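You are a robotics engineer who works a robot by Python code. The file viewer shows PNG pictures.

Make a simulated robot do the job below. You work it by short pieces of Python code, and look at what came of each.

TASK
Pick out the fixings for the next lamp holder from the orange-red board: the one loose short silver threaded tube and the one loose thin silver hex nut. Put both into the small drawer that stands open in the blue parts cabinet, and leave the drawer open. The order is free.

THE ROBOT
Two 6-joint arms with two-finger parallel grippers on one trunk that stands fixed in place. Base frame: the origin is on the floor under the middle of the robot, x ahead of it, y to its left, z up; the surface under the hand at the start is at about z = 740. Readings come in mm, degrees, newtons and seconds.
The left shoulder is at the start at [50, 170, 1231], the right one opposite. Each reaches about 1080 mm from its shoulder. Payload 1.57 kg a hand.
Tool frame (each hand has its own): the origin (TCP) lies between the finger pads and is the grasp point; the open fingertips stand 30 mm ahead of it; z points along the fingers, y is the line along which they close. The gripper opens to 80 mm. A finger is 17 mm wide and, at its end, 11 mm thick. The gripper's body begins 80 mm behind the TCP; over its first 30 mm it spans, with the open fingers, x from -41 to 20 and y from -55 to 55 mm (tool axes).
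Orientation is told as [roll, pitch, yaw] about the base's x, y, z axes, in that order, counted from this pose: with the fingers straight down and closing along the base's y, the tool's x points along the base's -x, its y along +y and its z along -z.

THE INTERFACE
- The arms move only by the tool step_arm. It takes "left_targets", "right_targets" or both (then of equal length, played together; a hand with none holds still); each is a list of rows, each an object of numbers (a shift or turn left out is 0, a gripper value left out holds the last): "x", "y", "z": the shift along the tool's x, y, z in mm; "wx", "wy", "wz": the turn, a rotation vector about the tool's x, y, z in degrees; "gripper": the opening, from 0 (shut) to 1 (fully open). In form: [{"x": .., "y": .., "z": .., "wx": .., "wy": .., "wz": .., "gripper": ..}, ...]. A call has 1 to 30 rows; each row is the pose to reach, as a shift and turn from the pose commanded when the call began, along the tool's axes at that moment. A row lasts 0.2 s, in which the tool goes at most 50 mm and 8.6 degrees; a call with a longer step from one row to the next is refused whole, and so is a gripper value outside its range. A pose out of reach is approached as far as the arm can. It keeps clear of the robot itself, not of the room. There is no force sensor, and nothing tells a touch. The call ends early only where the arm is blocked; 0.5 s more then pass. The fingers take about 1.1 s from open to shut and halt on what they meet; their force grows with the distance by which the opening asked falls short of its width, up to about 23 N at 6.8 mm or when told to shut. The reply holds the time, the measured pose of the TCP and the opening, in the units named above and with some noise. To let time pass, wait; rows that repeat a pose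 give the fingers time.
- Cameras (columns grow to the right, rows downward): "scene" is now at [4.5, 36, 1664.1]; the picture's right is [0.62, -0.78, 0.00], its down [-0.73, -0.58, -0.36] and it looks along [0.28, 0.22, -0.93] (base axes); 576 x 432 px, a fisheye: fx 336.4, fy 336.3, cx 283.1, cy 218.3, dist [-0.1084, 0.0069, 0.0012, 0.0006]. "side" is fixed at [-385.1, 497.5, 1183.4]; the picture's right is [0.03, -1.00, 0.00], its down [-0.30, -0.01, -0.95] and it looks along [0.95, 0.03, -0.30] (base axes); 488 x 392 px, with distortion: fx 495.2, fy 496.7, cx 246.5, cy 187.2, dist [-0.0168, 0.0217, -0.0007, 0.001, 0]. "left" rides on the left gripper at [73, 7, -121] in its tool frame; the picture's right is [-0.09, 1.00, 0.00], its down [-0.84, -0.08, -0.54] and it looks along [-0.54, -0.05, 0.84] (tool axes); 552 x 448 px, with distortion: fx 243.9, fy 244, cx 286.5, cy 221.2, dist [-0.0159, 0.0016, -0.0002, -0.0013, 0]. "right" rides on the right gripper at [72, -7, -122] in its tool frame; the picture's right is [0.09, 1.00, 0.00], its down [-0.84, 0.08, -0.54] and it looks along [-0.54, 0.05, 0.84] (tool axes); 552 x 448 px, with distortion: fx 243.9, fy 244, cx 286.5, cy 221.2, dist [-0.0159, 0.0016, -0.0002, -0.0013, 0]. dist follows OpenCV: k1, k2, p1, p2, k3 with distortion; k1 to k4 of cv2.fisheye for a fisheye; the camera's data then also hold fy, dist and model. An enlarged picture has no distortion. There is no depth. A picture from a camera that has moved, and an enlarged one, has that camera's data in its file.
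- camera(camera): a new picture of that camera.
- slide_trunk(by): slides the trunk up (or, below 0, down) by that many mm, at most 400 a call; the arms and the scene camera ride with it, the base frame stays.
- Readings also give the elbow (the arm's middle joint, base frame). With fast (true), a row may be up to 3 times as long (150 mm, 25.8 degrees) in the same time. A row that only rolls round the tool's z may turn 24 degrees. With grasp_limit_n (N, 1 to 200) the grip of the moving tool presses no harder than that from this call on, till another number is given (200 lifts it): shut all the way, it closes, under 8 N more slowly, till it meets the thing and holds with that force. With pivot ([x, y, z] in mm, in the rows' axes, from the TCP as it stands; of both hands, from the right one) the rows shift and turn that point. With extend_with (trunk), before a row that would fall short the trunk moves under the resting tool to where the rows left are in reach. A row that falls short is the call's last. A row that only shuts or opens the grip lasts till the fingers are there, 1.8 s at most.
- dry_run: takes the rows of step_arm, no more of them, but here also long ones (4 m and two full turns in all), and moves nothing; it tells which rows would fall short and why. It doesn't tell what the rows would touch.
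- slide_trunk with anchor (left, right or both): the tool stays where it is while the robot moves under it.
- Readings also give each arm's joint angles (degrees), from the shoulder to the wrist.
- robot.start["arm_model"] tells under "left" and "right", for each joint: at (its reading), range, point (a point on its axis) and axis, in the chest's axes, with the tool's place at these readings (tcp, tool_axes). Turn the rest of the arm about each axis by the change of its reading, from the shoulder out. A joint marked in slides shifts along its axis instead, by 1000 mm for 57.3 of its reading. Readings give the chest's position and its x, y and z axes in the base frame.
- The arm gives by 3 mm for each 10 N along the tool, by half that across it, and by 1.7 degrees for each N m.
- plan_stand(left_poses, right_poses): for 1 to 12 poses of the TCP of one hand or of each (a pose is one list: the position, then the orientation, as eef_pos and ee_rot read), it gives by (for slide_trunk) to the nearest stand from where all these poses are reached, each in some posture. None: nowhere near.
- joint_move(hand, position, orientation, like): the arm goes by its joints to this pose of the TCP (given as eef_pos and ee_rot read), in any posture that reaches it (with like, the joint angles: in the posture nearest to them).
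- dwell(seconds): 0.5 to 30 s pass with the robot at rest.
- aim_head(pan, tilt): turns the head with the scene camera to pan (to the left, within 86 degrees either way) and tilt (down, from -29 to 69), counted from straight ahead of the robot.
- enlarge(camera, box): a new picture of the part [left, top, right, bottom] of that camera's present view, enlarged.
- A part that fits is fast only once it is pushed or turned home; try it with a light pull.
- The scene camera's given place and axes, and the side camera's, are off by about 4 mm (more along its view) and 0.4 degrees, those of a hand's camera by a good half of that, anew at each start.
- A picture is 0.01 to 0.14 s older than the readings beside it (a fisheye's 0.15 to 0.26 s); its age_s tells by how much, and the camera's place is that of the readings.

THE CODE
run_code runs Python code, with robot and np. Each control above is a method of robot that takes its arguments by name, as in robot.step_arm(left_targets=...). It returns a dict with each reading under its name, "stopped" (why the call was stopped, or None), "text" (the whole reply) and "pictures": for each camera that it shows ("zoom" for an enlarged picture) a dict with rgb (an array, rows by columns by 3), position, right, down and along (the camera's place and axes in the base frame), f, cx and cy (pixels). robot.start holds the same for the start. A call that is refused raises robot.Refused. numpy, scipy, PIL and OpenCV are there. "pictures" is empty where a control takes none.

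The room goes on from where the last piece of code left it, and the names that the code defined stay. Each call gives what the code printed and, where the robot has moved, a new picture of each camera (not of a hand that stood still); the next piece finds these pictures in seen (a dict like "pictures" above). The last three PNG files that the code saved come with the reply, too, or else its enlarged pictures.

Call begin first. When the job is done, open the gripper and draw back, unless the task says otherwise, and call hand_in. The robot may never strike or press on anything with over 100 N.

Request:
begin()

```text
The code runs in /workdir/runs/start0.
t: 0.0
left_eef_pos: [205.3, 637.2, 1010.3]
left_ee_rot: [-0.1, 0.0, -0.1]
left_finger_gap: 79.7
left_joint angles: [71.6, 0.0, 3.2, 2.1, 0.0, -90.0, -71.6]
left_elbow: [171.5, 541.9, 1230.7]
right_eef_pos: [793.0, -168.9, 1010.6]
right_ee_rot: [0.0, 0.1, 0.0]
right_finger_gap: 80.0
right_joint angles: [0.0, 0.0, 8.5, 11.1, 0.0, -90.0, 0.0]
right_elbow: [695.2, -169.3, 1229.4]
trunk travel left (down, up): [-736.0, 234.0]
chest position: [-0.3, 1.0, 1230.4]
chest axes: [[1.0, 0.0, -0.0002], [0.0, 1.0, -0.0006], [0.0002, 0.0006, 1.0]]
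head pan, tilt: [38.4, 68.8]
at 0 s; pictures: scene, right, left, side
```

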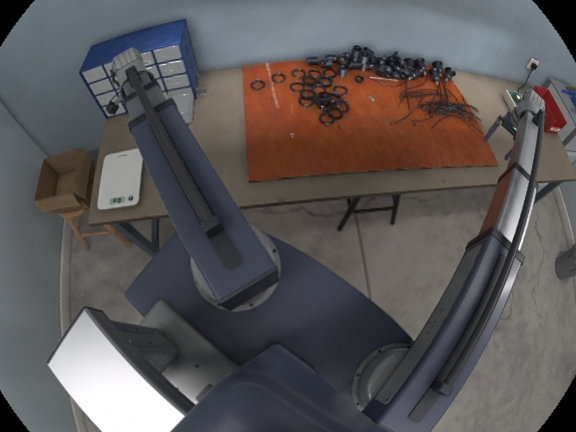

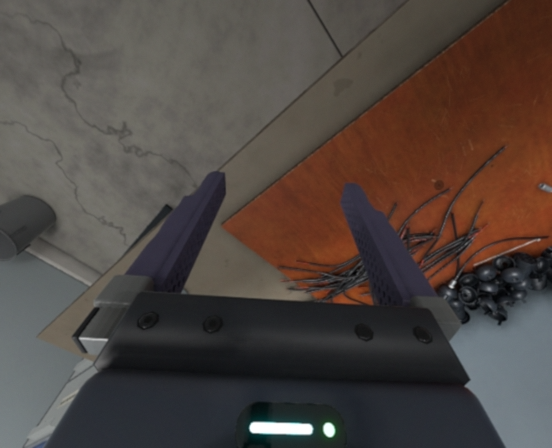

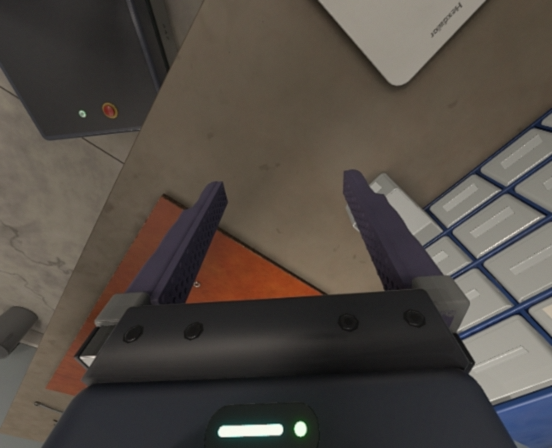

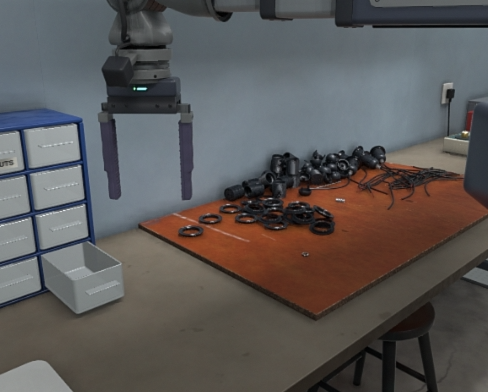

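```python
print(robot.start.keys())
print(robot.start["arm_model"])
for k,v in robot.start["pictures"].items():
    print(k, {a:b for a,b in v.items() if a!='rgb'})
r1=robot.enlarge(camera="scene", box=[230,40,400,170])
r2=robot.enlarge(camera="side", box=[250,160,380,280])
r3=robot.enlarge(camera="side", box=[20,215,150,330])
print({a:b for a,b in r1['pictures']['zoom'].items() if a!='rgb'})
print(r1['text'])
```

```text
dict_keys(['stopped', 'text', 't', 'left_eef_pos', 'left_ee_rot', 'left_finger_gap', 'left_joint angles', 'left_elbow', 'right_eef_pos', 'right_ee_rot', 'right_finger_gap', 'right_joint angles', 'right_elbow', 'trunk travel left (down, up)', 'chest position', 'chest axes', 'head pan, tilt', 'pictures', 'arm_model'])
{'left': {'at': [71.62, 0.0, 3.16, 2.07, 0.0, -90.01, -71.62], 'range': [[-107.0, 107.0], [0.0, 0.0], [0.0, 14.0], [0.0, 14.0], [-164.0, 164.0], [-115.0, 115.0], [-172.0, 172.0]], 'point': [[49.8, 169.3, -109.2], [49.8, 169.2, 0.8], [155.5, 487.3, 1.0], [173.2, 540.6, 1.1], [173.2, 540.6, 1.1], [204.7, 635.5, 1.1], [204.7, 635.6, -63.9]], 'axis': [[-0.0002, -0.0006, 1.0], [0.0, 0.0, 0.0], [0.3154, 0.949, 0.0007], [0.3154, 0.949, 0.0007], [-0.3154, -0.949, -0.0007], [0.949, -0.3154, -0.0001], [-0.0001, -0.0006, 1.0]], 'slides': [False, False, True, True, False, False, False], 'tcp': [204.8, 635.6, -218.9], 'tool_axes': [[-1.0, 0.0, -0.0001], [0.0, 1.0, 0.0006], [0.0001, 0.0006, -1.0]]}, 'right': {'at': [0.0, 0.0, 8.49, 11.13, 0.0, -90.0, 0.0], 'range': [[-107.0, 107.0], [0.0, 0.0], [0.0, 14.0], [0.0, 14.0], [-164.0, 164.0], [-115.0, 115.0], [-172.0, 172.0]], 'point': [[49.8, -170.7, -109.4], [49.8, -170.8, 0.6], [478.0, -170.8, 0.7], [692.3, -170.8, 0.7], [692.3, -170.8, 0.7], [792.3, -170.8, 0.7], [792.4, -170.8, -64.3]], 'axis': [[0.0002,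 0.0006, -1.0], [0.0, 0.0, 0.0], [1.0, 0.0, 0.0002], [1.0, 0.0, 0.0002], [1.0, 0.0, 0.0002], [0.0, -1.0, -0.0006], [0.0002, 0.0006, -1.0]], 'slides': [False, False, True, True, False, False, False], 'tcp': [792.4, -170.7, -219.3], 'tool_axes': [[-1.0, 0.0001, -0.0002], [0.0001, 1.0, 0.0006], [0.0002, 0.0006, -1.0]]}}
scene {'position': array([   4.5,   36. , 1664.1]), 'right': array([ 6.208e-01, -7.839e-01,  4.000e-04]), 'down': array([-0.7307, -0.5789, -0.3619]), 'along': array([ 0.2839,  0.2244, -0.9322]), 'f': 336.4, 'cx': 283.1, 'cy': 218.3, 'fy': 336.3, 'dist': array([-0.1084,  0.0069,  0.0012,  0.0006]), 'model': 'fisheye', 'age_s': 0.215}
right {'position': array([ 720.7, -173.7, 1132.2]), 'right': array([-0.0924,  0.9958, -0.001 ]), 'down': array([0.8365, 0.0782, 0.5423]), 'along': array([ 0.54  ,  0.0493, -0.8402]), 'f': 243.9, 'cx': 286.5, 'cy': 221.2, 'fy': 244.0, 'dist': array([-0.0159,  0.0016, -0.0002, -0.0013,  0.    ]), 'model': 'radial', 'age_s': 0.032}
left {'position': array([ 132.6,  643.2, 1131.5]), 'right': array([ 9.280e-02,  9.957e-01, -8.000e-04]), 'down': array([ 0.8365, -0.0775,  0.5423]), 'along': array([ 0.54  , -0.051 , -0.8402]), 'f': 243.9, 'cx': 286.5, 'cy': 221.2, 'fy': 244.0, 'dist': array([-0.0159,  0.0016, -0.0002, -0.0013,  0.    ]), 'model': 'radial', 'age_s': 0.041}
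side {'position': array([-385.1,  497.5, 1183.4]), 'right': array([ 0.0323, -0.9995,  0.    ]), 'down': array([-0.3012, -0.0097, -0.9535]), 'along': array([ 0.953 ,  0.0308, -0.3013]), 'f': 495.2, 'cx': 246.5, 'cy': 187.2, 'fy': 496.7, 'dist': array([-0.0168,  0.0217, -0.0007,  0.001 ,  0.    ]), 'model': 'radial', 'age_s': 0.021}
{'position': array([   4.5,   36. , 1664.1]), 'right': array([ 6.208e-01, -7.839e-01,  4.000e-04]), 'down': array([-0.7307, -0.5789, -0.3619]), 'along': array([ 0.2839,  0.2244, -0.9322]), 'f': 938.3, 'cx': 172.5, 'cy': 663.6, 'age_s': 0.215}
2.79 times; it has an f, cx and cy of its own
at 0 s; pictures: 002_zoom.png, 003_zoom.png, 004_zoom.png
```

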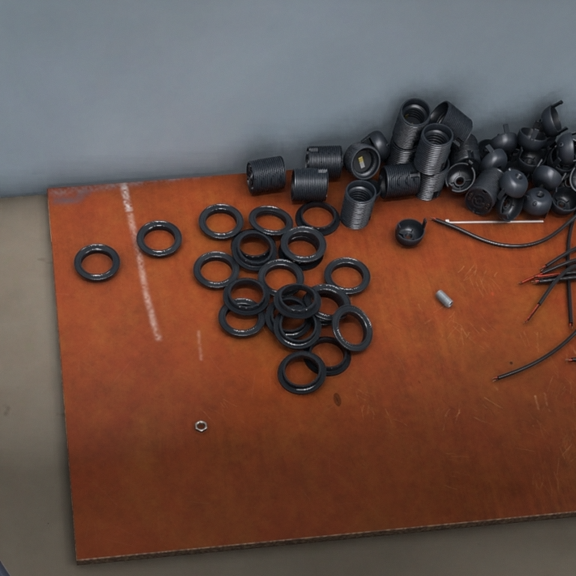

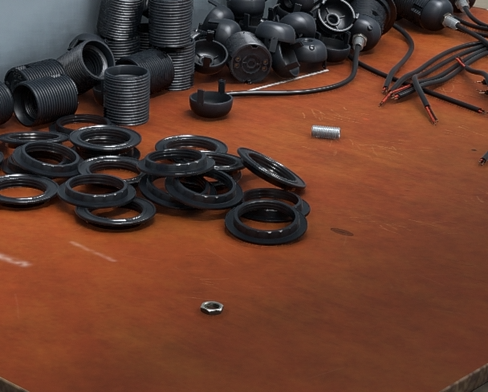

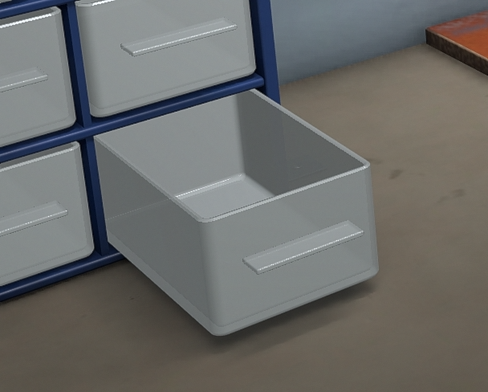

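```python
import cv2
from PIL import Image
from scipy.spatial.transform import Rotation as Rot
def ray(p,u,v):
    K=np.array([[p['f'],0,p['cx']],[0,p.get('fy',p['f']),p['cy']],[0,0,1.]])
    pt=np.array([[[u,v]]],float)
    if 'dist' in p:
        if p['model']=='fisheye': n=cv2.fisheye.undistortPoints(pt,K,np.array(p['dist']))
        else: n=cv2.undistortPoints(pt,K,np.array(p['dist']))
        x,y=n[0,0]
    else: x=(u-p['cx'])/p['f']; y=(v-p['cy'])/p['f']
    d=p['along']+x*p['right']+y*p['down']
    return np.array(p['position'],float), d/np.linalg.norm(d)
def onz(p,u,v,z):
    o,d=ray(p,u,v); return o+d*(z-o[2])/d[2]
def tri(rs):
    A=np.zeros((3,3));b=np.zeros(3)
    for o,d in rs:
        M=np.eye(3)-np.outer(d,d);A+=M;b+=M@o
    x=np.linalg.solve(A,b)
    return x,[round(float(np.linalg.norm(np.cross(x-o,d))),1) for o,d in rs]
def proj(p,X):
    q=np.array(X,float)-p['position']; c=np.array([q@p['right'],q@p['down'],q@p['along']])
    K=np.array([[p['f'],0,p['cx']],[0,p.get('fy',p['f']),p['cy']],[0,0,1.]])
    if 'dist' in p:
        if p['model']=='fisheye': uv,_=cv2.fisheye.projectPoints(c.reshape(1,1,3),np.zeros(3),np.zeros(3),K,np.array(p['dist']))
        else: uv,_=cv2.projectPoints(c.reshape(1,1,3),np.zeros(3),np.zeros(3),K,np.array(p['dist']))
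        return uv.ravel()
    return np.array([p['cx']+p['f']*c[0]/c[2],p['cy']+p['f']*c[1]/c[2]])
np.set_printoptions(precision=1,suppress=True)
z1=r1['pictures']['zoom'];z2=r2['pictures']['zoom'];z3=r3['pictures']['zoom']
print('nut',tri([ray(z1,201,426),ray(z2,212,307)]))
print('tube',tri([ray(z1,444,298),ray(z2,326,132)]))
r4=robot.enlarge(camera="scene", box=[370,40,520,190])
r5=robot.enlarge(camera="scene", box=[80,15,220,155])
r6=robot.enlarge(camera="side", box=[350,130,488,240])
```

```text
nut (array([531.2, 409.9, 754.6]), [1.8, 1.8])
tube (array([862.7, 290.9, 755.5]), [1.5, 1.5])
at 0 s; pictures: 005_zoom.png, 006_zoom.png, 007_zoom.png
```

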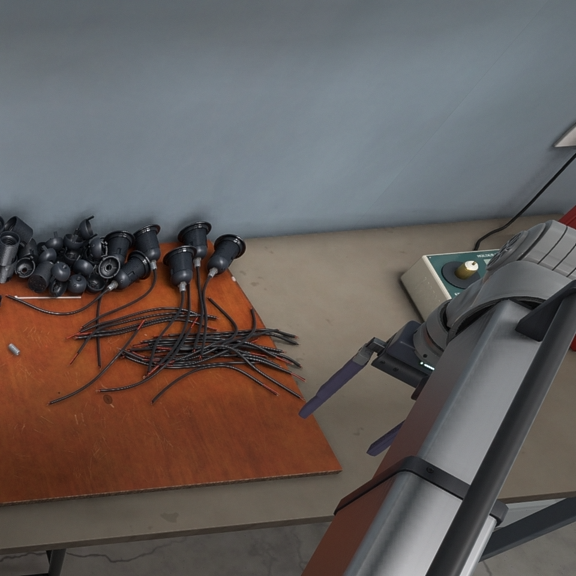

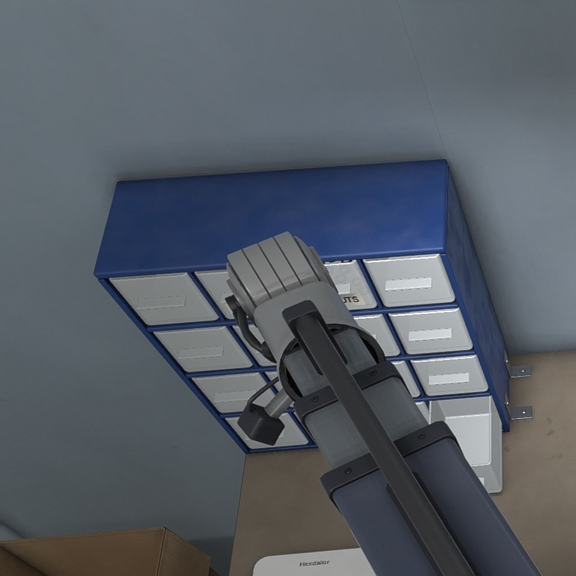

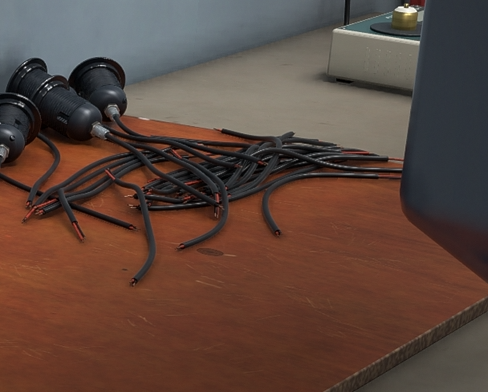

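```python
S=robot.start['pictures']
sc=S['scene'];sd=S['side'];lf=S['left']
for n,(u,v) in dict(tl=(90,222),tm=(300,201),tr=(570,180),bl=(248,182),br=(497,165),bb=(243,66)).items(): print(n,onz(sc,u,v,740))
z5=r5['pictures']['zoom']
print('drawer front right top',tri([ray(z3,368,164),ray(z5,497,465)]))
print('drawer back right top',tri([ray(z3,254,90),ray(z5,490,395)]))
print('drawer back left top',tri([ray(z3,95,137),ray(z5,430,401)]))
print('cab top right front',tri([ray(sd,82,120),ray(z5,444,252)]))
a=robot.aim_head(pan=-50,tilt=55)
print(a['text'])
```

```text
tl [-140.6  774.7  740. ]
tm [361.4 253.3 740. ]
tr [1361.6 -760.9  740. ]
bl [313.1 419.1 740. ]
br [1000.4 -273.   740. ]
bb [706.3 799.7 740. ]
drawer front right top (array([376. , 736.4, 803.4]), [1.0, 1.0])
drawer back right top (array([457. , 824.5, 809.6]), [2.8, 2.8])
drawer back left top (array([394.5, 885.7, 809.6]), [2.4, 2.4])
cab top right front (array([ 459.3,  812.4, 1037. ]), [1.9, 1.9])
t: 2.0
left_eef_pos: [205.6, 637.0, 1010.3]
left_ee_rot: [-0.2, 0.0, -0.1]
left_finger_gap: 79.7
left_joint angles: [71.6, 0.0, 3.2, 2.1, 0.0, -90.0, -71.6]
left_elbow: [175.7, 541.9, 1228.8]
right_eef_pos: [793.1, -169.3, 1010.6]
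right_ee_rot: [-0.1, 0.1, 0.0]
right_finger_gap: 80.0
right_joint angles: [0.0, 0.0, 8.5, 11.1, 0.0, -90.0, 0.0]
right_elbow: [695.2, -169.3, 1229.4]
trunk travel left (down, up): [-736.0, 234.0]
chest position: [-0.3, 1.0, 1230.4]
chest axes: [[1.0, 0.0, -0.0002], [0.0, 1.0, -0.0006], [0.0002, 0.0006, 1.0]]
head pan, tilt: [-50.0, 55.0]
at 2 s; pictures: scene, side
```

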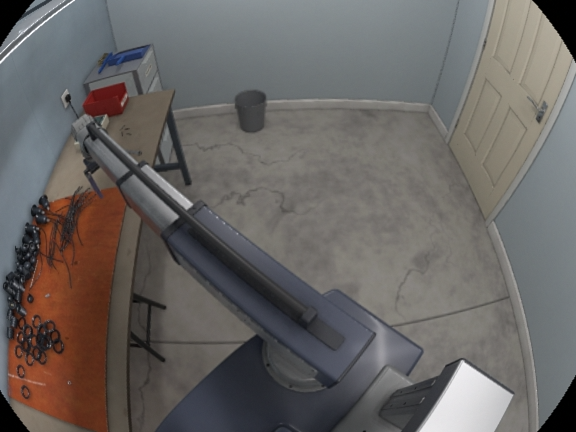

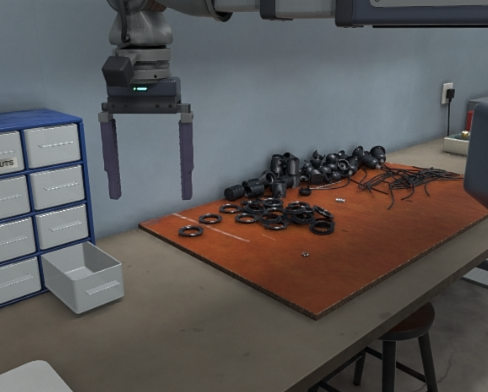

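```python
R0=np.diag([-1.,1,-1])
def Rof(rpy): return Rot.from_euler('xyz',rpy,degrees=True).as_matrix()@R0
st={}
def upd(r):
    global st
    st={k:v for k,v in r.items() if k not in('pictures',)}
    return r
upd(a)
def show(r=None,h='left'):
    r=r or st
    print('t',r['t'],'stopped',r['stopped'],'|',h,np.array(r[h+'_eef_pos']),np.array(r[h+'_ee_rot']),'gap',r[h+'_finger_gap'],'j',np.array(r[h+'_joint angles']),'chest z',r['chest position'][2])
def rows_to(h,pos=None,rpy=None,grip=None,step=30,astep=6,R1=None):
    p0=np.array(st[h+'_eef_pos'],float);Ra=Rof(st[h+'_ee_rot'])
    p1=p0 if pos is None else np.array(pos,float)
    Rb=R1 if R1 is not None else (Ra if rpy is None else Rof(rpy))
    d=Ra.T@(p1-p0); w=Rot.from_matrix(Ra.T@Rb).as_rotvec(degrees=True)
    n=int(max(1,np.ceil(np.linalg.norm(d)/step),np.ceil(np.linalg.norm(w)/astep)))
    assert n<=30,n
    rows=[]
    for i in range(1,n+1):
        s=i/n
        row=dict(zip(['x','y','z','wx','wy','wz'],[float(x) for x in list(d*s)+list(w*s)]))
        if grip is not None: row['gripper']=grip
        rows.append(row)
    return rows
def go(h,pos=None,rpy=None,grip=None,step=30,astep=6,R1=None,**kw):
    rows=rows_to(h,pos,rpy,grip,step,astep,R1)
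    r=upd(robot.step_arm(**{h+'_targets':rows},**kw)); show(r,h)
    return r
rows=rows_to('right',[380,-520,1010],[0,0,-45])
print(robot.dry_run(right_targets=rows)['text'])
r=go('right',[380,-520,1010],[0,0,-45])
print(r['text'])
upd(robot.aim_head(pan=42,tilt=52))
rows=rows_to('left',[531,410,1010],[0,0,45])
print(robot.dry_run(left_targets=rows)['text'])
r=go('left',[531,410,1010],[0,0,45])
```

```text
every row is in reach
t 3.5 stopped None | right [ 690.9 -255.9 1011.3] [  0.1  -0.3 -11.1] gap 80.0 j [  7.8   0.    5.8   8.3   0.1 -89.7   3.3] chest z 1230.4
t: 3.5
left_eef_pos: [205.6, 637.1, 1010.3]
left_ee_rot: [-0.2, 0.0, -0.1]
left_finger_gap: 79.7
left_joint angles: [71.6, 0.0, 3.2, 2.1, 0.0, -90.0, -71.6]
left_elbow: [174.2, 540.6, 1230.6]
right_eef_pos: [690.9, -255.9, 1011.3]
right_ee_rot: [0.1, -0.3, -11.1]
right_finger_gap: 80.0
right_joint angles: [7.8, 0.0, 5.8, 8.3, 0.1, -89.7, 3.3]
right_elbow: [594.0, -243.5, 1232.1]
right hand out of reach, approached as far as the arm can: row 5 (row 5: the arm can't take that pose from this posture; short by 10.0 mm and 1.0 degrees)
right joints allow a turn about the tool's z of: [160.0, -170.0]
trunk travel left (down, up): [-736.0, 234.0]
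chest position: [-0.3, 0.9, 1230.4]
chest axes: [[1.0, 0.0001, -0.0002], [-0.0001, 1.0, -0.0006], [0.0002, 0.0006, 1.0]]
head pan, tilt: [-50.0, 55.0]
every row is in reach
t 8.9 stopped None | left [ 530.9  409.8 1010.1] [ 0.4  0.  45.1] gap 79.7 j [ 26.3   0.    4.4   3.5  -0.4 -90.2  18.8] chest z 1230.4
at 9 s; pictures: scene, right, left, side
```

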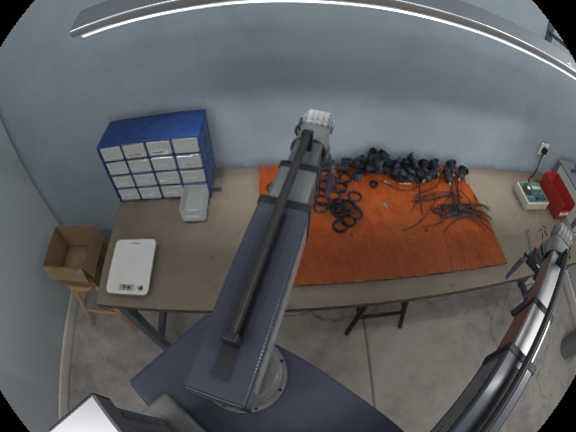

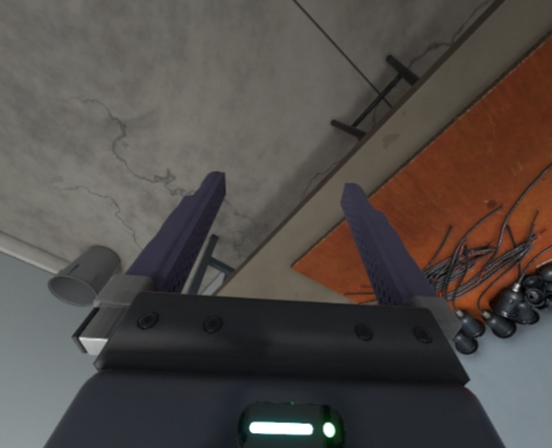

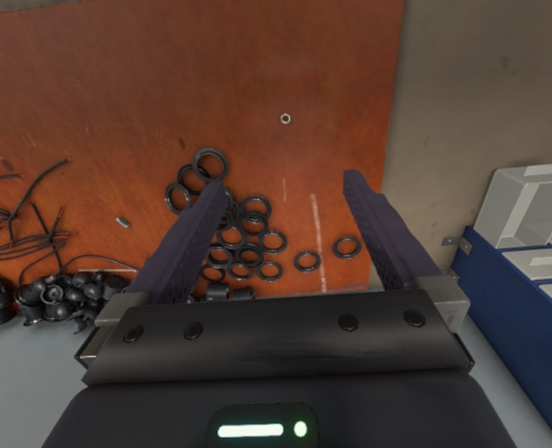

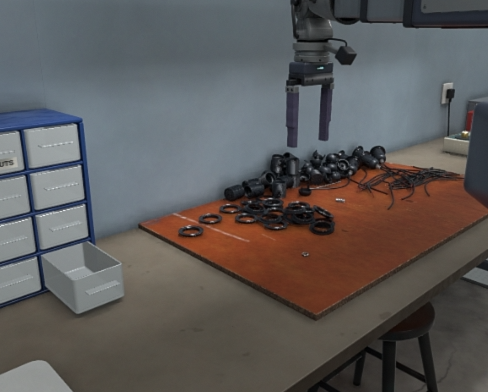

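```python
L1=seen['left']; SC1=seen['scene']
r=go('right',[380,-520,1010],[0,0,-45],step=16)
print(r['text'])
e1=robot.enlarge(camera='left',box=[256,90,316,146])['pictures']['zoom']
e2=robot.enlarge(camera='scene',box=[160,165,240,235])['pictures']['zoom']
e3=robot.enlarge(camera='left',box=[92,193,152,249])['pictures']['zoom']
```

```text
t 11.1 stopped None | right [ 607.7 -327.3 1009.7] [  0.   -0.1 -20.2] gap 80.0 j [ 15.8   0.    3.9   6.4   0.  -89.9   4.4] chest z 1230.1
t: 11.1
left_eef_pos: [530.7, 409.9, 1010.2]
left_ee_rot: [0.3, 0.1, 45.0]
left_finger_gap: 79.7
left_joint angles: [26.3, 0.0, 4.4, 3.4, -0.3, -90.2, 18.7]
left_elbow: [438.9, 365.4, 1232.3]
right_eef_pos: [607.7, -327.3, 1009.7]
right_ee_rot: [0.0, -0.1, -20.2]
right_finger_gap: 80.0
right_joint angles: [15.8, 0.0, 3.9, 6.4, 0.0, -89.9, 4.4]
right_elbow: [512.4, -303.4, 1229.3]
right hand out of reach, approached as far as the arm can: row 8 (row 8: the arm can't take that pose from this posture; short by 16.0 mm and 1.0 degrees)
right joints allow a turn about the tool's z of: [160.0, -170.0]
trunk travel left (down, up): [-736.0, 234.0]
chest position: [0.8, 1.5, 1230.1]
chest axes: [[1.0, 0.0, -0.0003], [0.0, 1.0, -0.0001], [0.0003, 0.0001, 1.0]]
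head pan, tilt: [42.1, 51.9]
at 11 s; pictures: scene, right, side, 017_zoom.png, 018_zoom.png, 019_zoom.png
```

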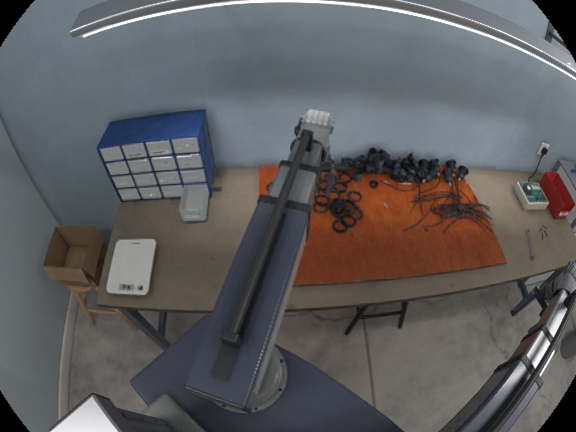

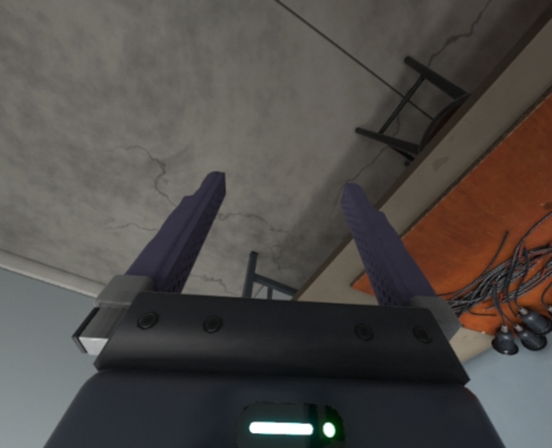

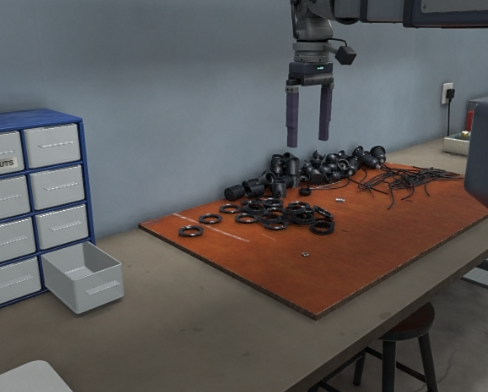

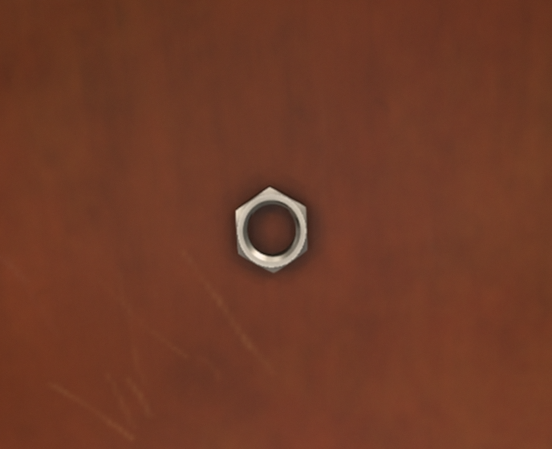

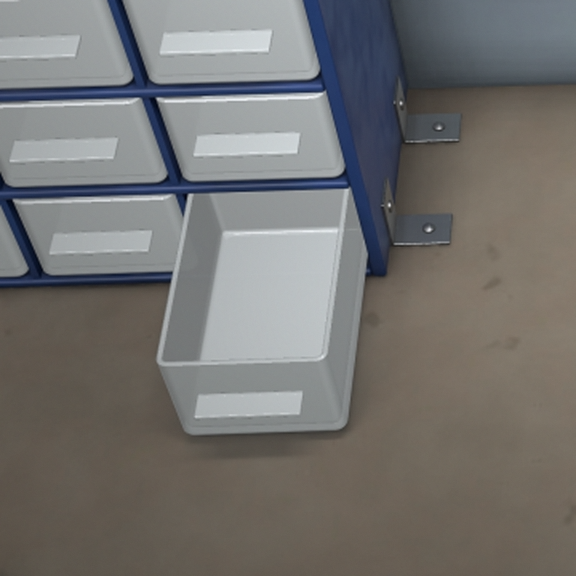

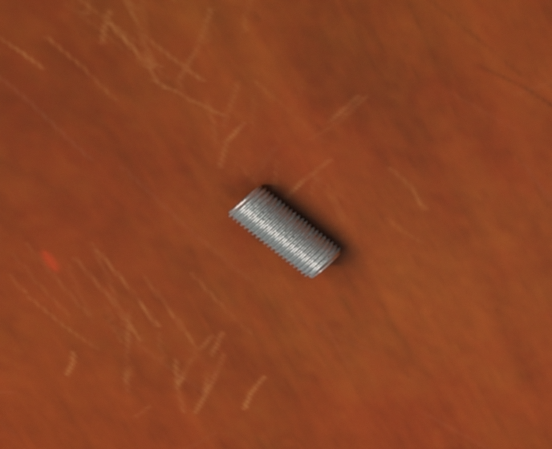

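```python
print('nut',tri([ray(z1,201,426),ray(z2,212,307),ray(e1,271.5,229)]))
print('tube',tri([ray(z1,444,298),ray(z2,326,132),ray(e3,286,232)]))
hexp=[(270,186.5),(306,207),(308,249),(273,273),(237,252),(235,209)]
P=np.array([onz(e1,u,v,753) for u,v in hexp]);print(P,P.mean(0))
for i in range(3):
    d=P[i+3]-P[i];print(np.linalg.norm(d),np.degrees(np.arctan2(d[1],d[0])))
A=onz(e3,245,200,755);B=onz(e3,326,264,755);print(A,B,np.linalg.norm(B-A),np.degrees(np.arctan2(*(B-A)[[1,0]])))
print(np.linalg.norm(onz(e3,229,214,755)-onz(e3,261,186,755)))
for n,a_,b_ in [('FR',(368,164),(325,358)),('FL',(203,221),(159,362)),('BR',(254,90),(350,189)),('BL',(95,137),(188,194)),('FRbot',(379,272),(347,427)),('FLbot',(216,336),(186,433)),('inner back right bottom',(243,174),(338,229))]:
    print(n,tri([ray(z3,*a_),ray(e2,*b_)]))
```

```text
nut (array([526.7, 407. , 757.5]), [4.3, 2.6, 4.8])
tube (array([854.9, 289.2, 758. ]), [5.0, 1.9, 5.3])
[[520.  398.3 753. ]
 [518.5 405.5 753. ]
 [523.7 410.4 753. ]
 [531.  408.1 753. ]
 [532.4 400.7 753. ]
 [527.  395.8 753. ]] [525.4 403.1 753. ]
14.766261140043255 41.68628597413254
14.74905751919604 -19.013617127784663
14.952046212186257 -77.51148282150088
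[849.1 275.8 755. ] [854.9 296.4 755. ] 21.370166044130027 74.46984991534225
12.512168473244435
FR (array([365.1, 735.7, 811.3]), [2.8, 2.8])
FL (array([304.7, 796.8, 811.6]), [3.6, 3.6])
BR (array([454. , 822.9, 810.4]), [2.2, 2.2])
BL (array([389.6, 883.9, 812.4]), [3.2, 3.2])
FRbot (array([365.6, 735.3, 751.1]), [3.3, 3.3])
FLbot (array([303.9, 796.7, 751.4]), [3.6, 3.6])
inner back right bottom (array([449.2, 836. , 765.4]), [7.5, 7.5])
at 11 s; pictures: none, as the robot has not moved
```

```python
obs=[]
def snap(X,half=35,cam='left'):
    p=robot.camera(camera=cam); upd(p); pc=p['pictures'][cam]
    u,v=proj(pc,X)
    H,W=pc['rgb'].shape[:2]
    u=float(np.clip(u,half,W-half));v=float(np.clip(v,half,H-half))
    z=robot.enlarge(camera=cam,box=[int(u-half),int(v-half),int(u+half),int(v+half)]); 
    return dict(full=pc,zoom=z['pictures']['zoom'],pos=np.array(z.get('left_eef_pos',p['left_eef_pos'])),rot=np.array(z.get('left_ee_rot',p['left_ee_rot'])))
NUT=np.array([526.,405,753])
r=upd(robot.slide_trunk(by=-150));show(r)
print(r['text'])
o1=snap(NUT)
r=go('left',[526,405,860],[0,0,-45],step=15,astep=6)
o2=snap(NUT)
r=go('left',[526,405,860],[0,0,135],step=15,astep=7)
o3=snap(NUT)
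```

```text
t 13.2 stopped None | left [531.  409.6 860.3] [ 0.3  0.1 45. ] gap 79.7 j [ 26.3   0.    4.4   3.5  -0.3 -90.2  18.7] chest z 1079.2
t: 13.2
left_eef_pos: [531.0, 409.6, 860.3]
left_ee_rot: [0.3, 0.1, 45.0]
left_finger_gap: 79.7
left_joint angles: [26.3, 0.0, 4.4, 3.5, -0.3, -90.2, 18.7]
left_elbow: [441.1, 365.0, 1079.5]
right_eef_pos: [606.3, -327.6, 859.3]
right_ee_rot: [0.0, -0.1, -20.2]
right_finger_gap: 80.0
right_joint angles: [15.8, 0.0, 3.9, 6.3, 0.0, -89.9, 4.3]
right_elbow: [508.9, -301.5, 1079.6]
trunk travel left (down, up): [-586.0, 384.0]
chest position: [0.4, -0.4, 1079.2]
chest axes: [[1.0, 0.0, -0.0004], [0.0, 1.0, -0.0001], [0.0004, 0.0001, 1.0]]
head pan, tilt: [42.1, 51.9]
Traceback (most recent call last):
  File "code7", line 13, in <module>
    o1=snap(NUT)
  File "code7", line 9, in snap
    return dict(full=pc,zoom=z['pictures']['zoom'],pos=np.array(z.get('left_eef_pos',p['left_eef_pos'])),rot=np.array(z.get('left_ee_rot',p['left_ee_rot'])))
                                                                                     ~^^^^^^^^^^^^^^^^
KeyError: 'left_eef_pos'
at 13 s; pictures: scene, right, left, side, 023_zoom.png
```

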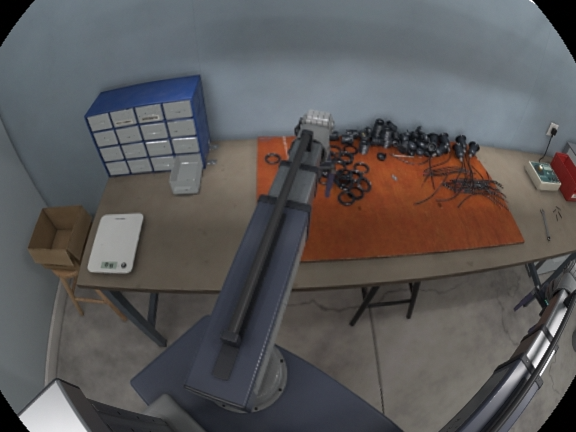

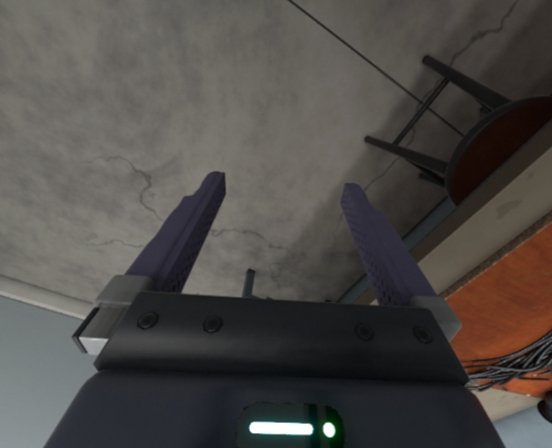

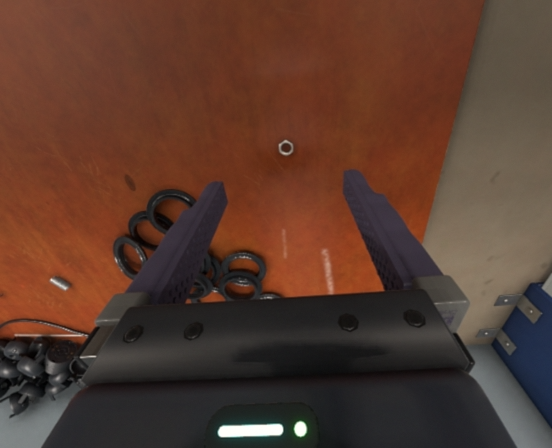

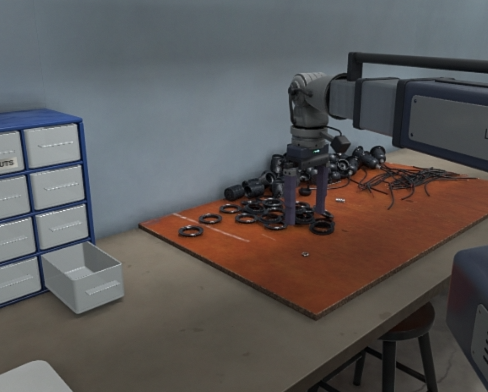

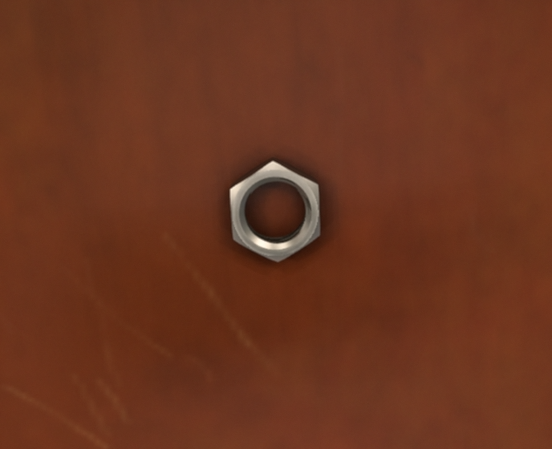

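```python
def rd(t=0.5):
    return upd(robot.dwell(seconds=t))
def snap(X,half=35,cam='left'):
    rd()
    pc=robot.camera(camera=cam)['pictures'][cam]
    u,v=proj(pc,X)
    H,W=pc['rgb'].shape[:2]
    u=float(np.clip(u,half,W-half));v=float(np.clip(v,half,H-half))
    z=robot.enlarge(camera=cam,box=[int(u-half),int(v-half),int(u+half),int(v+half)]); 
    return dict(full=pc,zoom=z['pictures']['zoom'],pos=np.array(st['left_eef_pos']),rot=np.array(st['left_ee_rot']))
o1=snap(NUT)
r=go('left',[526,405,860],[0,0,-45],step=15,astep=6)
o2=snap(NUT)
r=go('left',[526,405,860],[0,0,130],step=15,astep=7)
o3=snap(NUT)
print(r['text'])
```

```text
t 17.4 stopped None | left [526.8 406.2 858.5] [ -0.1  -0.3 -44.7] gap 79.7 j [ 26.4   0.    4.2   3.3   0.2 -90.  -71.1] chest z 1080.6
t 23.5 stopped None | left [527.3 405.5 859.1] [  0.5  -0.2 130. ] gap 79.7 j [ 26.3   0.    4.2   3.4  -0.1 -90.5 103.7] chest z 1080.6
t: 23.5
left_eef_pos: [527.3, 405.5, 859.1]
left_ee_rot: [0.5, -0.2, 130.0]
left_finger_gap: 79.7
left_joint angles: [26.3, 0.0, 4.2, 3.4, -0.1, -90.5, 103.7]
left_elbow: [439.5, 362.2, 1077.4]
right_eef_pos: [606.7, -327.4, 860.4]
right_ee_rot: [0.0, -0.1, -20.2]
right_finger_gap: 80.0
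right_joint angles: [15.8, 0.0, 3.9, 6.3, 0.0, -89.9, 4.3]
right_elbow: [512.1, -300.3, 1082.9]
left joints allow a turn about the tool's z of: [270.0, -60.0]
trunk travel left (down, up): [-586.0, 384.0]
chest position: [0.3, 0.0, 1080.6]
chest axes: [[1.0, 0.0, -0.0003], [0.0, 1.0, -0.0001], [0.0003, 0.0001, 1.0]]
head pan, tilt: [42.1, 51.9]
at 24 s; pictures: scene, left, side, 027_zoom.png, 031_zoom.png, 035_zoom.png
```

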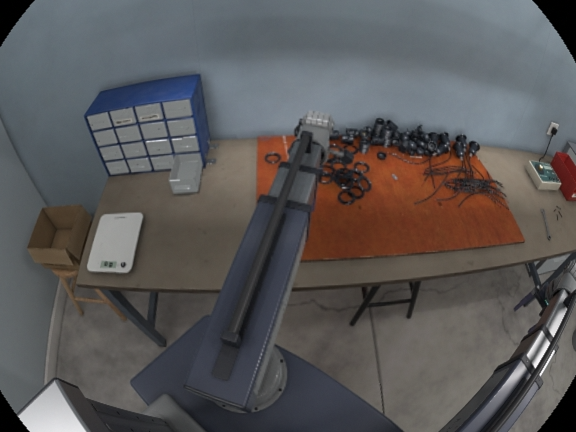

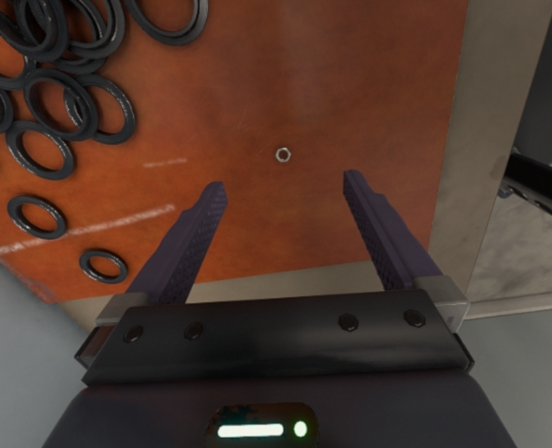

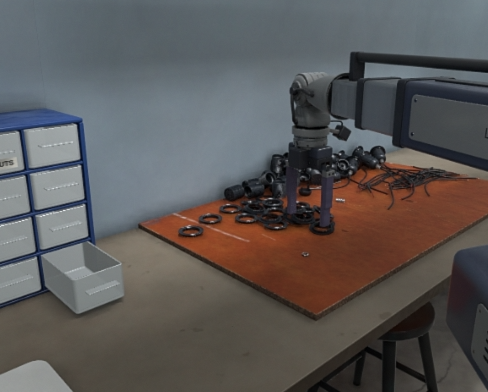

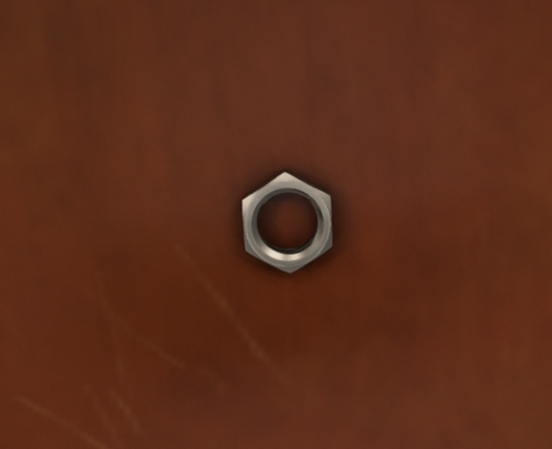

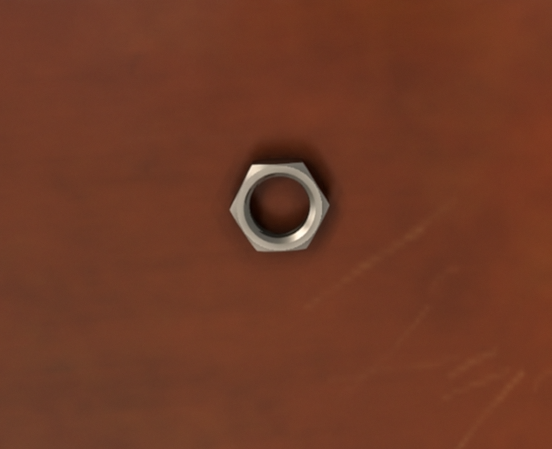

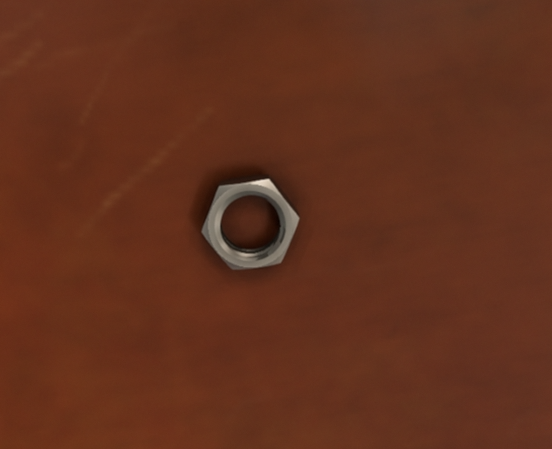

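```python
H1=[(285,172),(330,197),(333,247),(290,273),(244,250),(241,199)]
H2=[(252,165),(302,162),(329,205),(308,249),(257,251),(230,209)]
H3=[(219,186),(269,179),(299,219),(281,263),(232,269),(201,231)]
rs=[ray(o['zoom'],*np.mean(H,0)) for o,H in zip((o1,o2,o3),(H1,H2,H3))]
print(tri(rs)); print(tri(rs+[ray(e1,*np.mean(hexp,0))]))
for z in (745,750,755,760):
    print(z,[o+d*(z-o[2])/d[2] for o,d in rs+[ray(e1,*np.mean(hexp,0))]])
for o,H in zip((o1,o2,o3),(H1,H2,H3)):
    P=np.array([onz(o['zoom'],u,v,753) for u,v in H])
    print([ (round(np.linalg.norm(P[i+3]-P[i]),2),round(np.degrees(np.arctan2(*(P[i+3]-P[i])[[1,0]]))%60,1)) for i in range(3)], o['pos'],o['rot'])
r=go('left',[526,405,860],[0,0,42],grip=0.0,step=15,astep=7)
rd(1.0);show()
o4=snap(NUT,half=50)
```

```text
(array([526.8, 407.1, 744.7]), [0.3, 1.8, 2.2])
(array([526.8, 406.3, 744.3]), [0.5, 1.4, 2.8, 2.3])
745 [array([526.5, 406.7, 745. ]), array([525.3, 406. , 745. ]), array([528.4, 408.5, 745. ]), array([526.5, 404. , 745. ])]
750 [array([525.4, 405.8, 750. ]), array([524.3, 407.1, 750. ]), array([529.3, 407.2, 750. ]), array([525.8, 403.4, 750. ])]
755 [array([524.3, 404.9, 755. ]), array([523.3, 408.3, 755. ]), array([530.1, 405.8, 755. ]), array([525.2, 402.9, 755. ])]
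760 [array([523.2, 403.9, 760. ]), array([522.3, 409.4, 760. ]), array([531. , 404.5, 760. ]), array([524.5, 402.3, 760. ])]
[(np.float64(14.66), np.float64(42.5)), (np.float64(14.69), np.float64(41.2)), (np.float64(15.1), np.float64(42.2))] [531.3 409.1 859.5] [ 0.3  0.1 45. ]
[(np.float64(14.84), np.float64(43.5)), (np.float64(14.65), np.float64(43.2)), (np.float64(14.51), np.float64(42.2))] [525.6 404.7 859.9] [  0.5  -0.2 -44.8]
[(np.float64(14.67), np.float64(42.7)), (np.float64(14.54), np.float64(42.1)), (np.float64(14.58), np.float64(41.5))] [527.3 405.5 859.1] [  0.5  -0.2 129.9]
t 27.2 stopped None | left [525.1 405.  858.7] [-0.4  0.  41.9] gap 0.0 j [ 26.6   0.    4.1   3.3   0.4 -89.9  15.2] chest z 1080.6
t 28.2 stopped None | left [525.1 405.  858.7] [-0.3 -0.1 41.8] gap 0.0 j [ 26.6   0.    4.1   3.3   0.4 -89.9  15.3] chest z 1080.6
at 29 s; pictures: scene, left, side, 041_zoom.png
```

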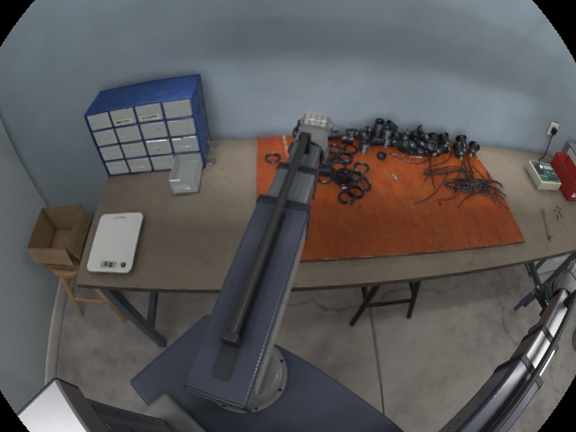

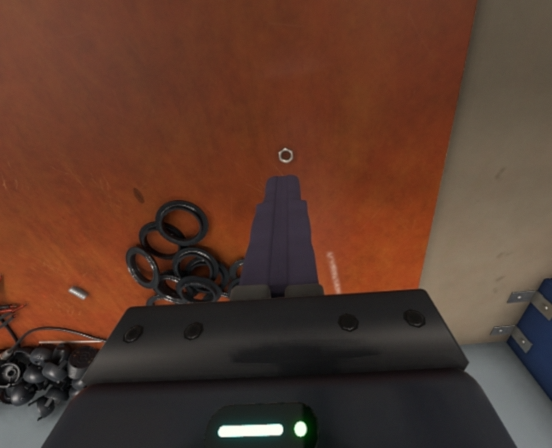

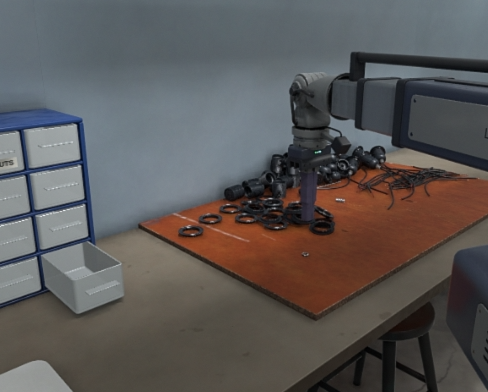

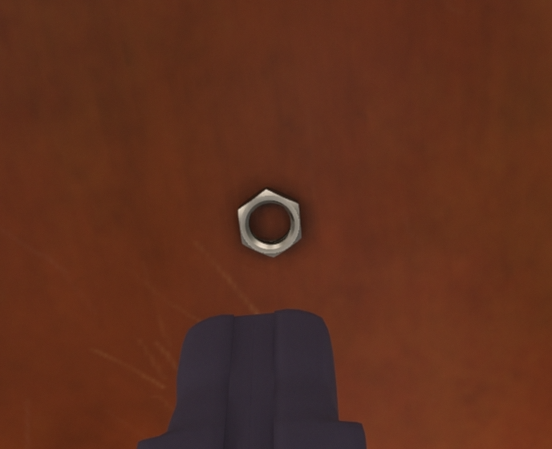

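```python
r=go('left',[526.8,407,860],[0,0,42],grip=0.38,step=15)
r=upd(robot.slide_trunk(by=-58));show(r)
NUT=np.array([526.8,407,750])
o5=snap(NUT,half=45)
show()
s5=robot.enlarge(camera='side',box=[270,220,340,276])['pictures']['zoom']
```

```text
t 29.9 stopped None | left [525.2 404.9 858.8] [-0.5 -0.3 41.9] gap 30.1 j [ 26.5   0.    4.    3.3   0.3 -89.5  15.3] chest z 1080.6
t 31.2 stopped None | left [524.7 405.9 802.8] [-0.5 -0.3 41.9] gap 30.1 j [ 26.5   0.    4.    3.3   0.3 -89.4  15.4] chest z 1022.5
t 31.8 stopped None | left [524.7 406.  802.7] [-0.5 -0.3 41.9] gap 30.1 j [ 26.5   0.    4.    3.3   0.3 -89.5  15.4] chest z 1022.4
at 32 s; pictures: scene, right, left, side, 047_zoom.png, 048_zoom.png
```

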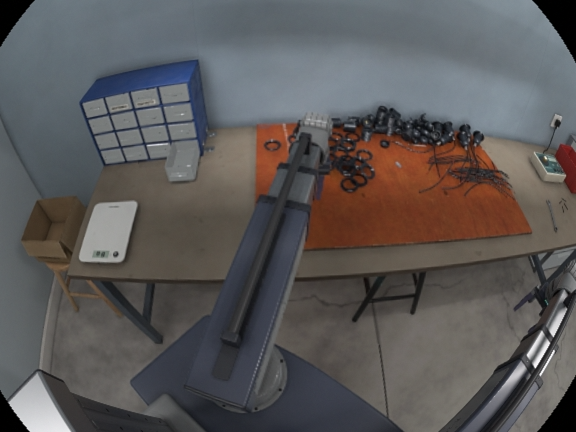

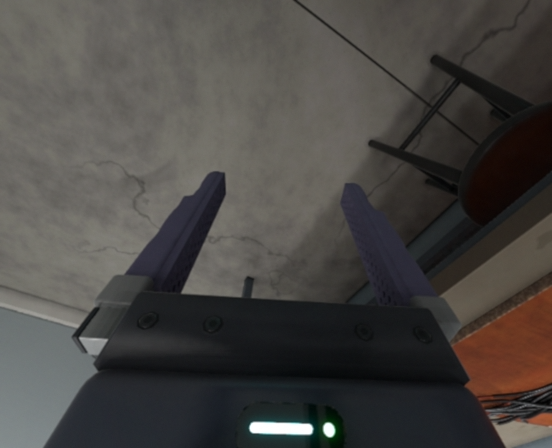

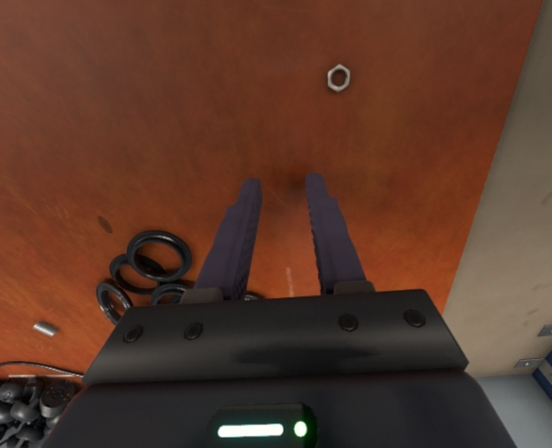

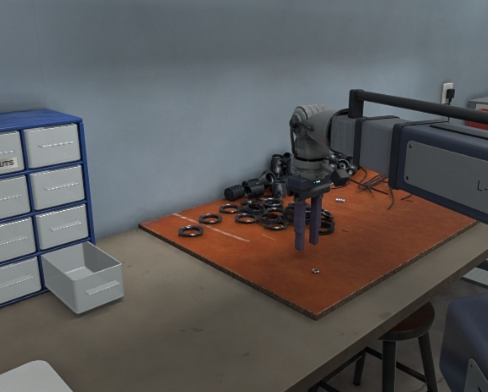

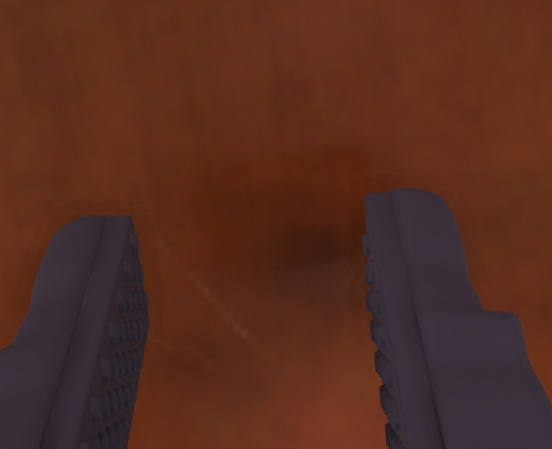

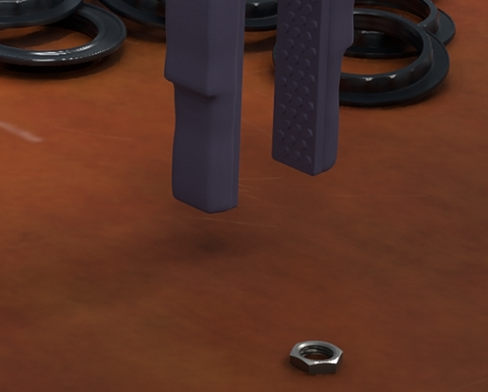

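```python
g=onz(seen['left'],339,78,750);print(g)
o6=snap(g,half=35)
rd(2.0)
o7=snap(g,half=35)
s7=robot.enlarge(camera='side',box=[280,230,350,286])['pictures']['zoom']
```

```text
[453.8 390.8 750. ]
at 35 s; pictures: scene, side, 052_zoom.png, 056_zoom.png, 057_zoom.png
```

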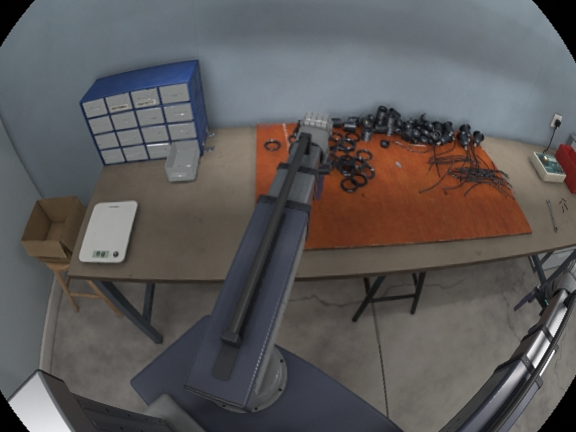

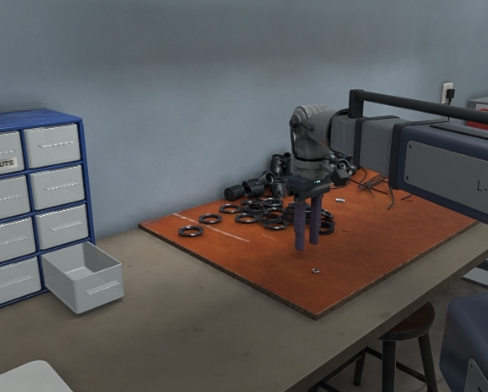

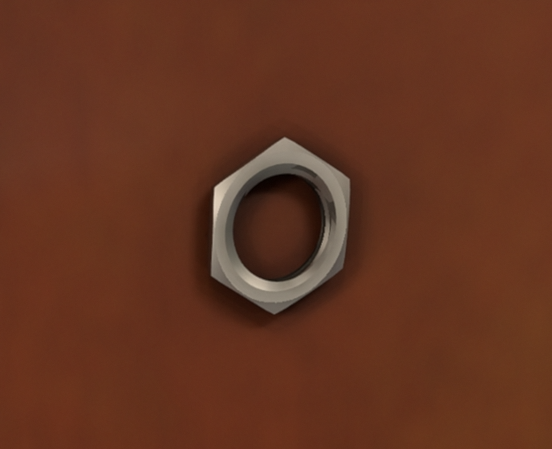

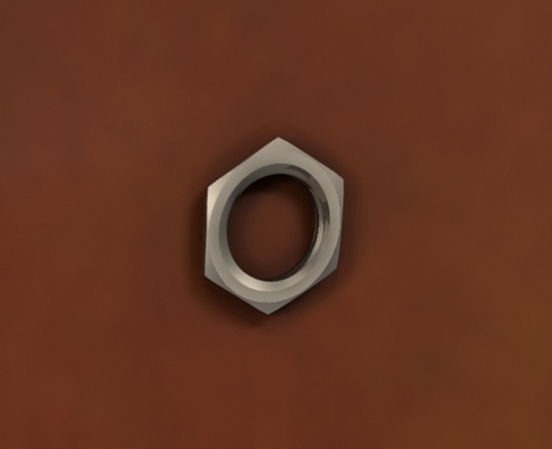

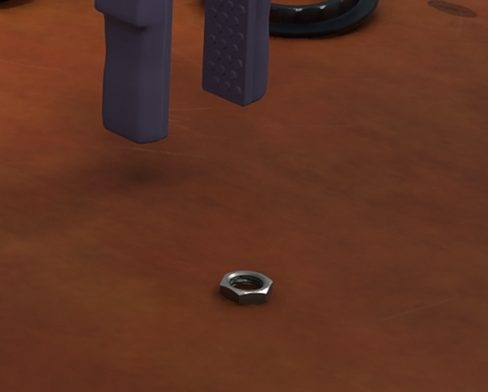

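```python
H7=[(278.5,137),(343,179),(339,271),(268,315),(204,276),(208,186)]
print(tri([ray(o7['zoom'],*np.mean(H7,0)),ray(s7,246,281)]))
for z in (745,750,755):
    P=np.array([onz(o7['zoom'],u,v,z) for u,v in H7])
    print(z,P.mean(0),[ (round(float(np.linalg.norm(P[i+3]-P[i])),2),round(float(np.degrees(np.arctan2(*(P[i+3]-P[i])[[1,0]]))%60),1)) for i in range(3)])
def tipcorners(gap=None,zt=30):
    p=np.array(st['left_eef_pos']);R=Rof(st['left_ee_rot']);g=st['left_finger_gap'] if gap is None else gap
    return [[p+R@np.array([x,s*y,zt]) for x,y in((8.5,g/2),(-8.5,g/2),(-8.5,g/2+11),(8.5,g/2+11))] for s in(1,-1)]
def overlay(p,polys,name,sc=2,pts=()):
    im=cv2.resize(np.ascontiguousarray(p['rgb']),None,fx=sc,fy=sc,interpolation=cv2.INTER_CUBIC)
    im=np.clip(255*(im/255.)**0.65,0,255).astype(np.uint8)
    for poly in polys:
        q=np.array([(proj(p,X)+.5)*sc-.5 for X in poly]).round().astype(np.int32)
        cv2.polylines(im,[q],True,(0,255,0),1)
    for X in pts:
        q=((proj(p,X)+.5)*sc-.5).round().astype(int); cv2.drawMarker(im,(int(q[0]),int(q[1])),(0,255,255),cv2.MARKER_CROSS,10,1)
    Image.fromarray(im).save(name)
overlay(s5,tipcorners(),'ov1.png')
overlay(o5['zoom'],tipcorners(),'ov2.png')
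```

```text
(array([454.9, 392.8, 755.8]), [3.1, 3.1])
745 [453.7 391.7 745. ] [(15.37, 39.4), (15.37, 39.6), (15.76, 38.8)]
750 [454.  390.8 750. ] [(14.93, 39.4), (14.93, 39.6), (15.32, 38.8)]
755 [454.3 390.  755. ] [(14.5, 39.4), (14.5, 39.6), (14.88, 38.8)]
at 35 s; pictures: ov1.png, ov2.png
```

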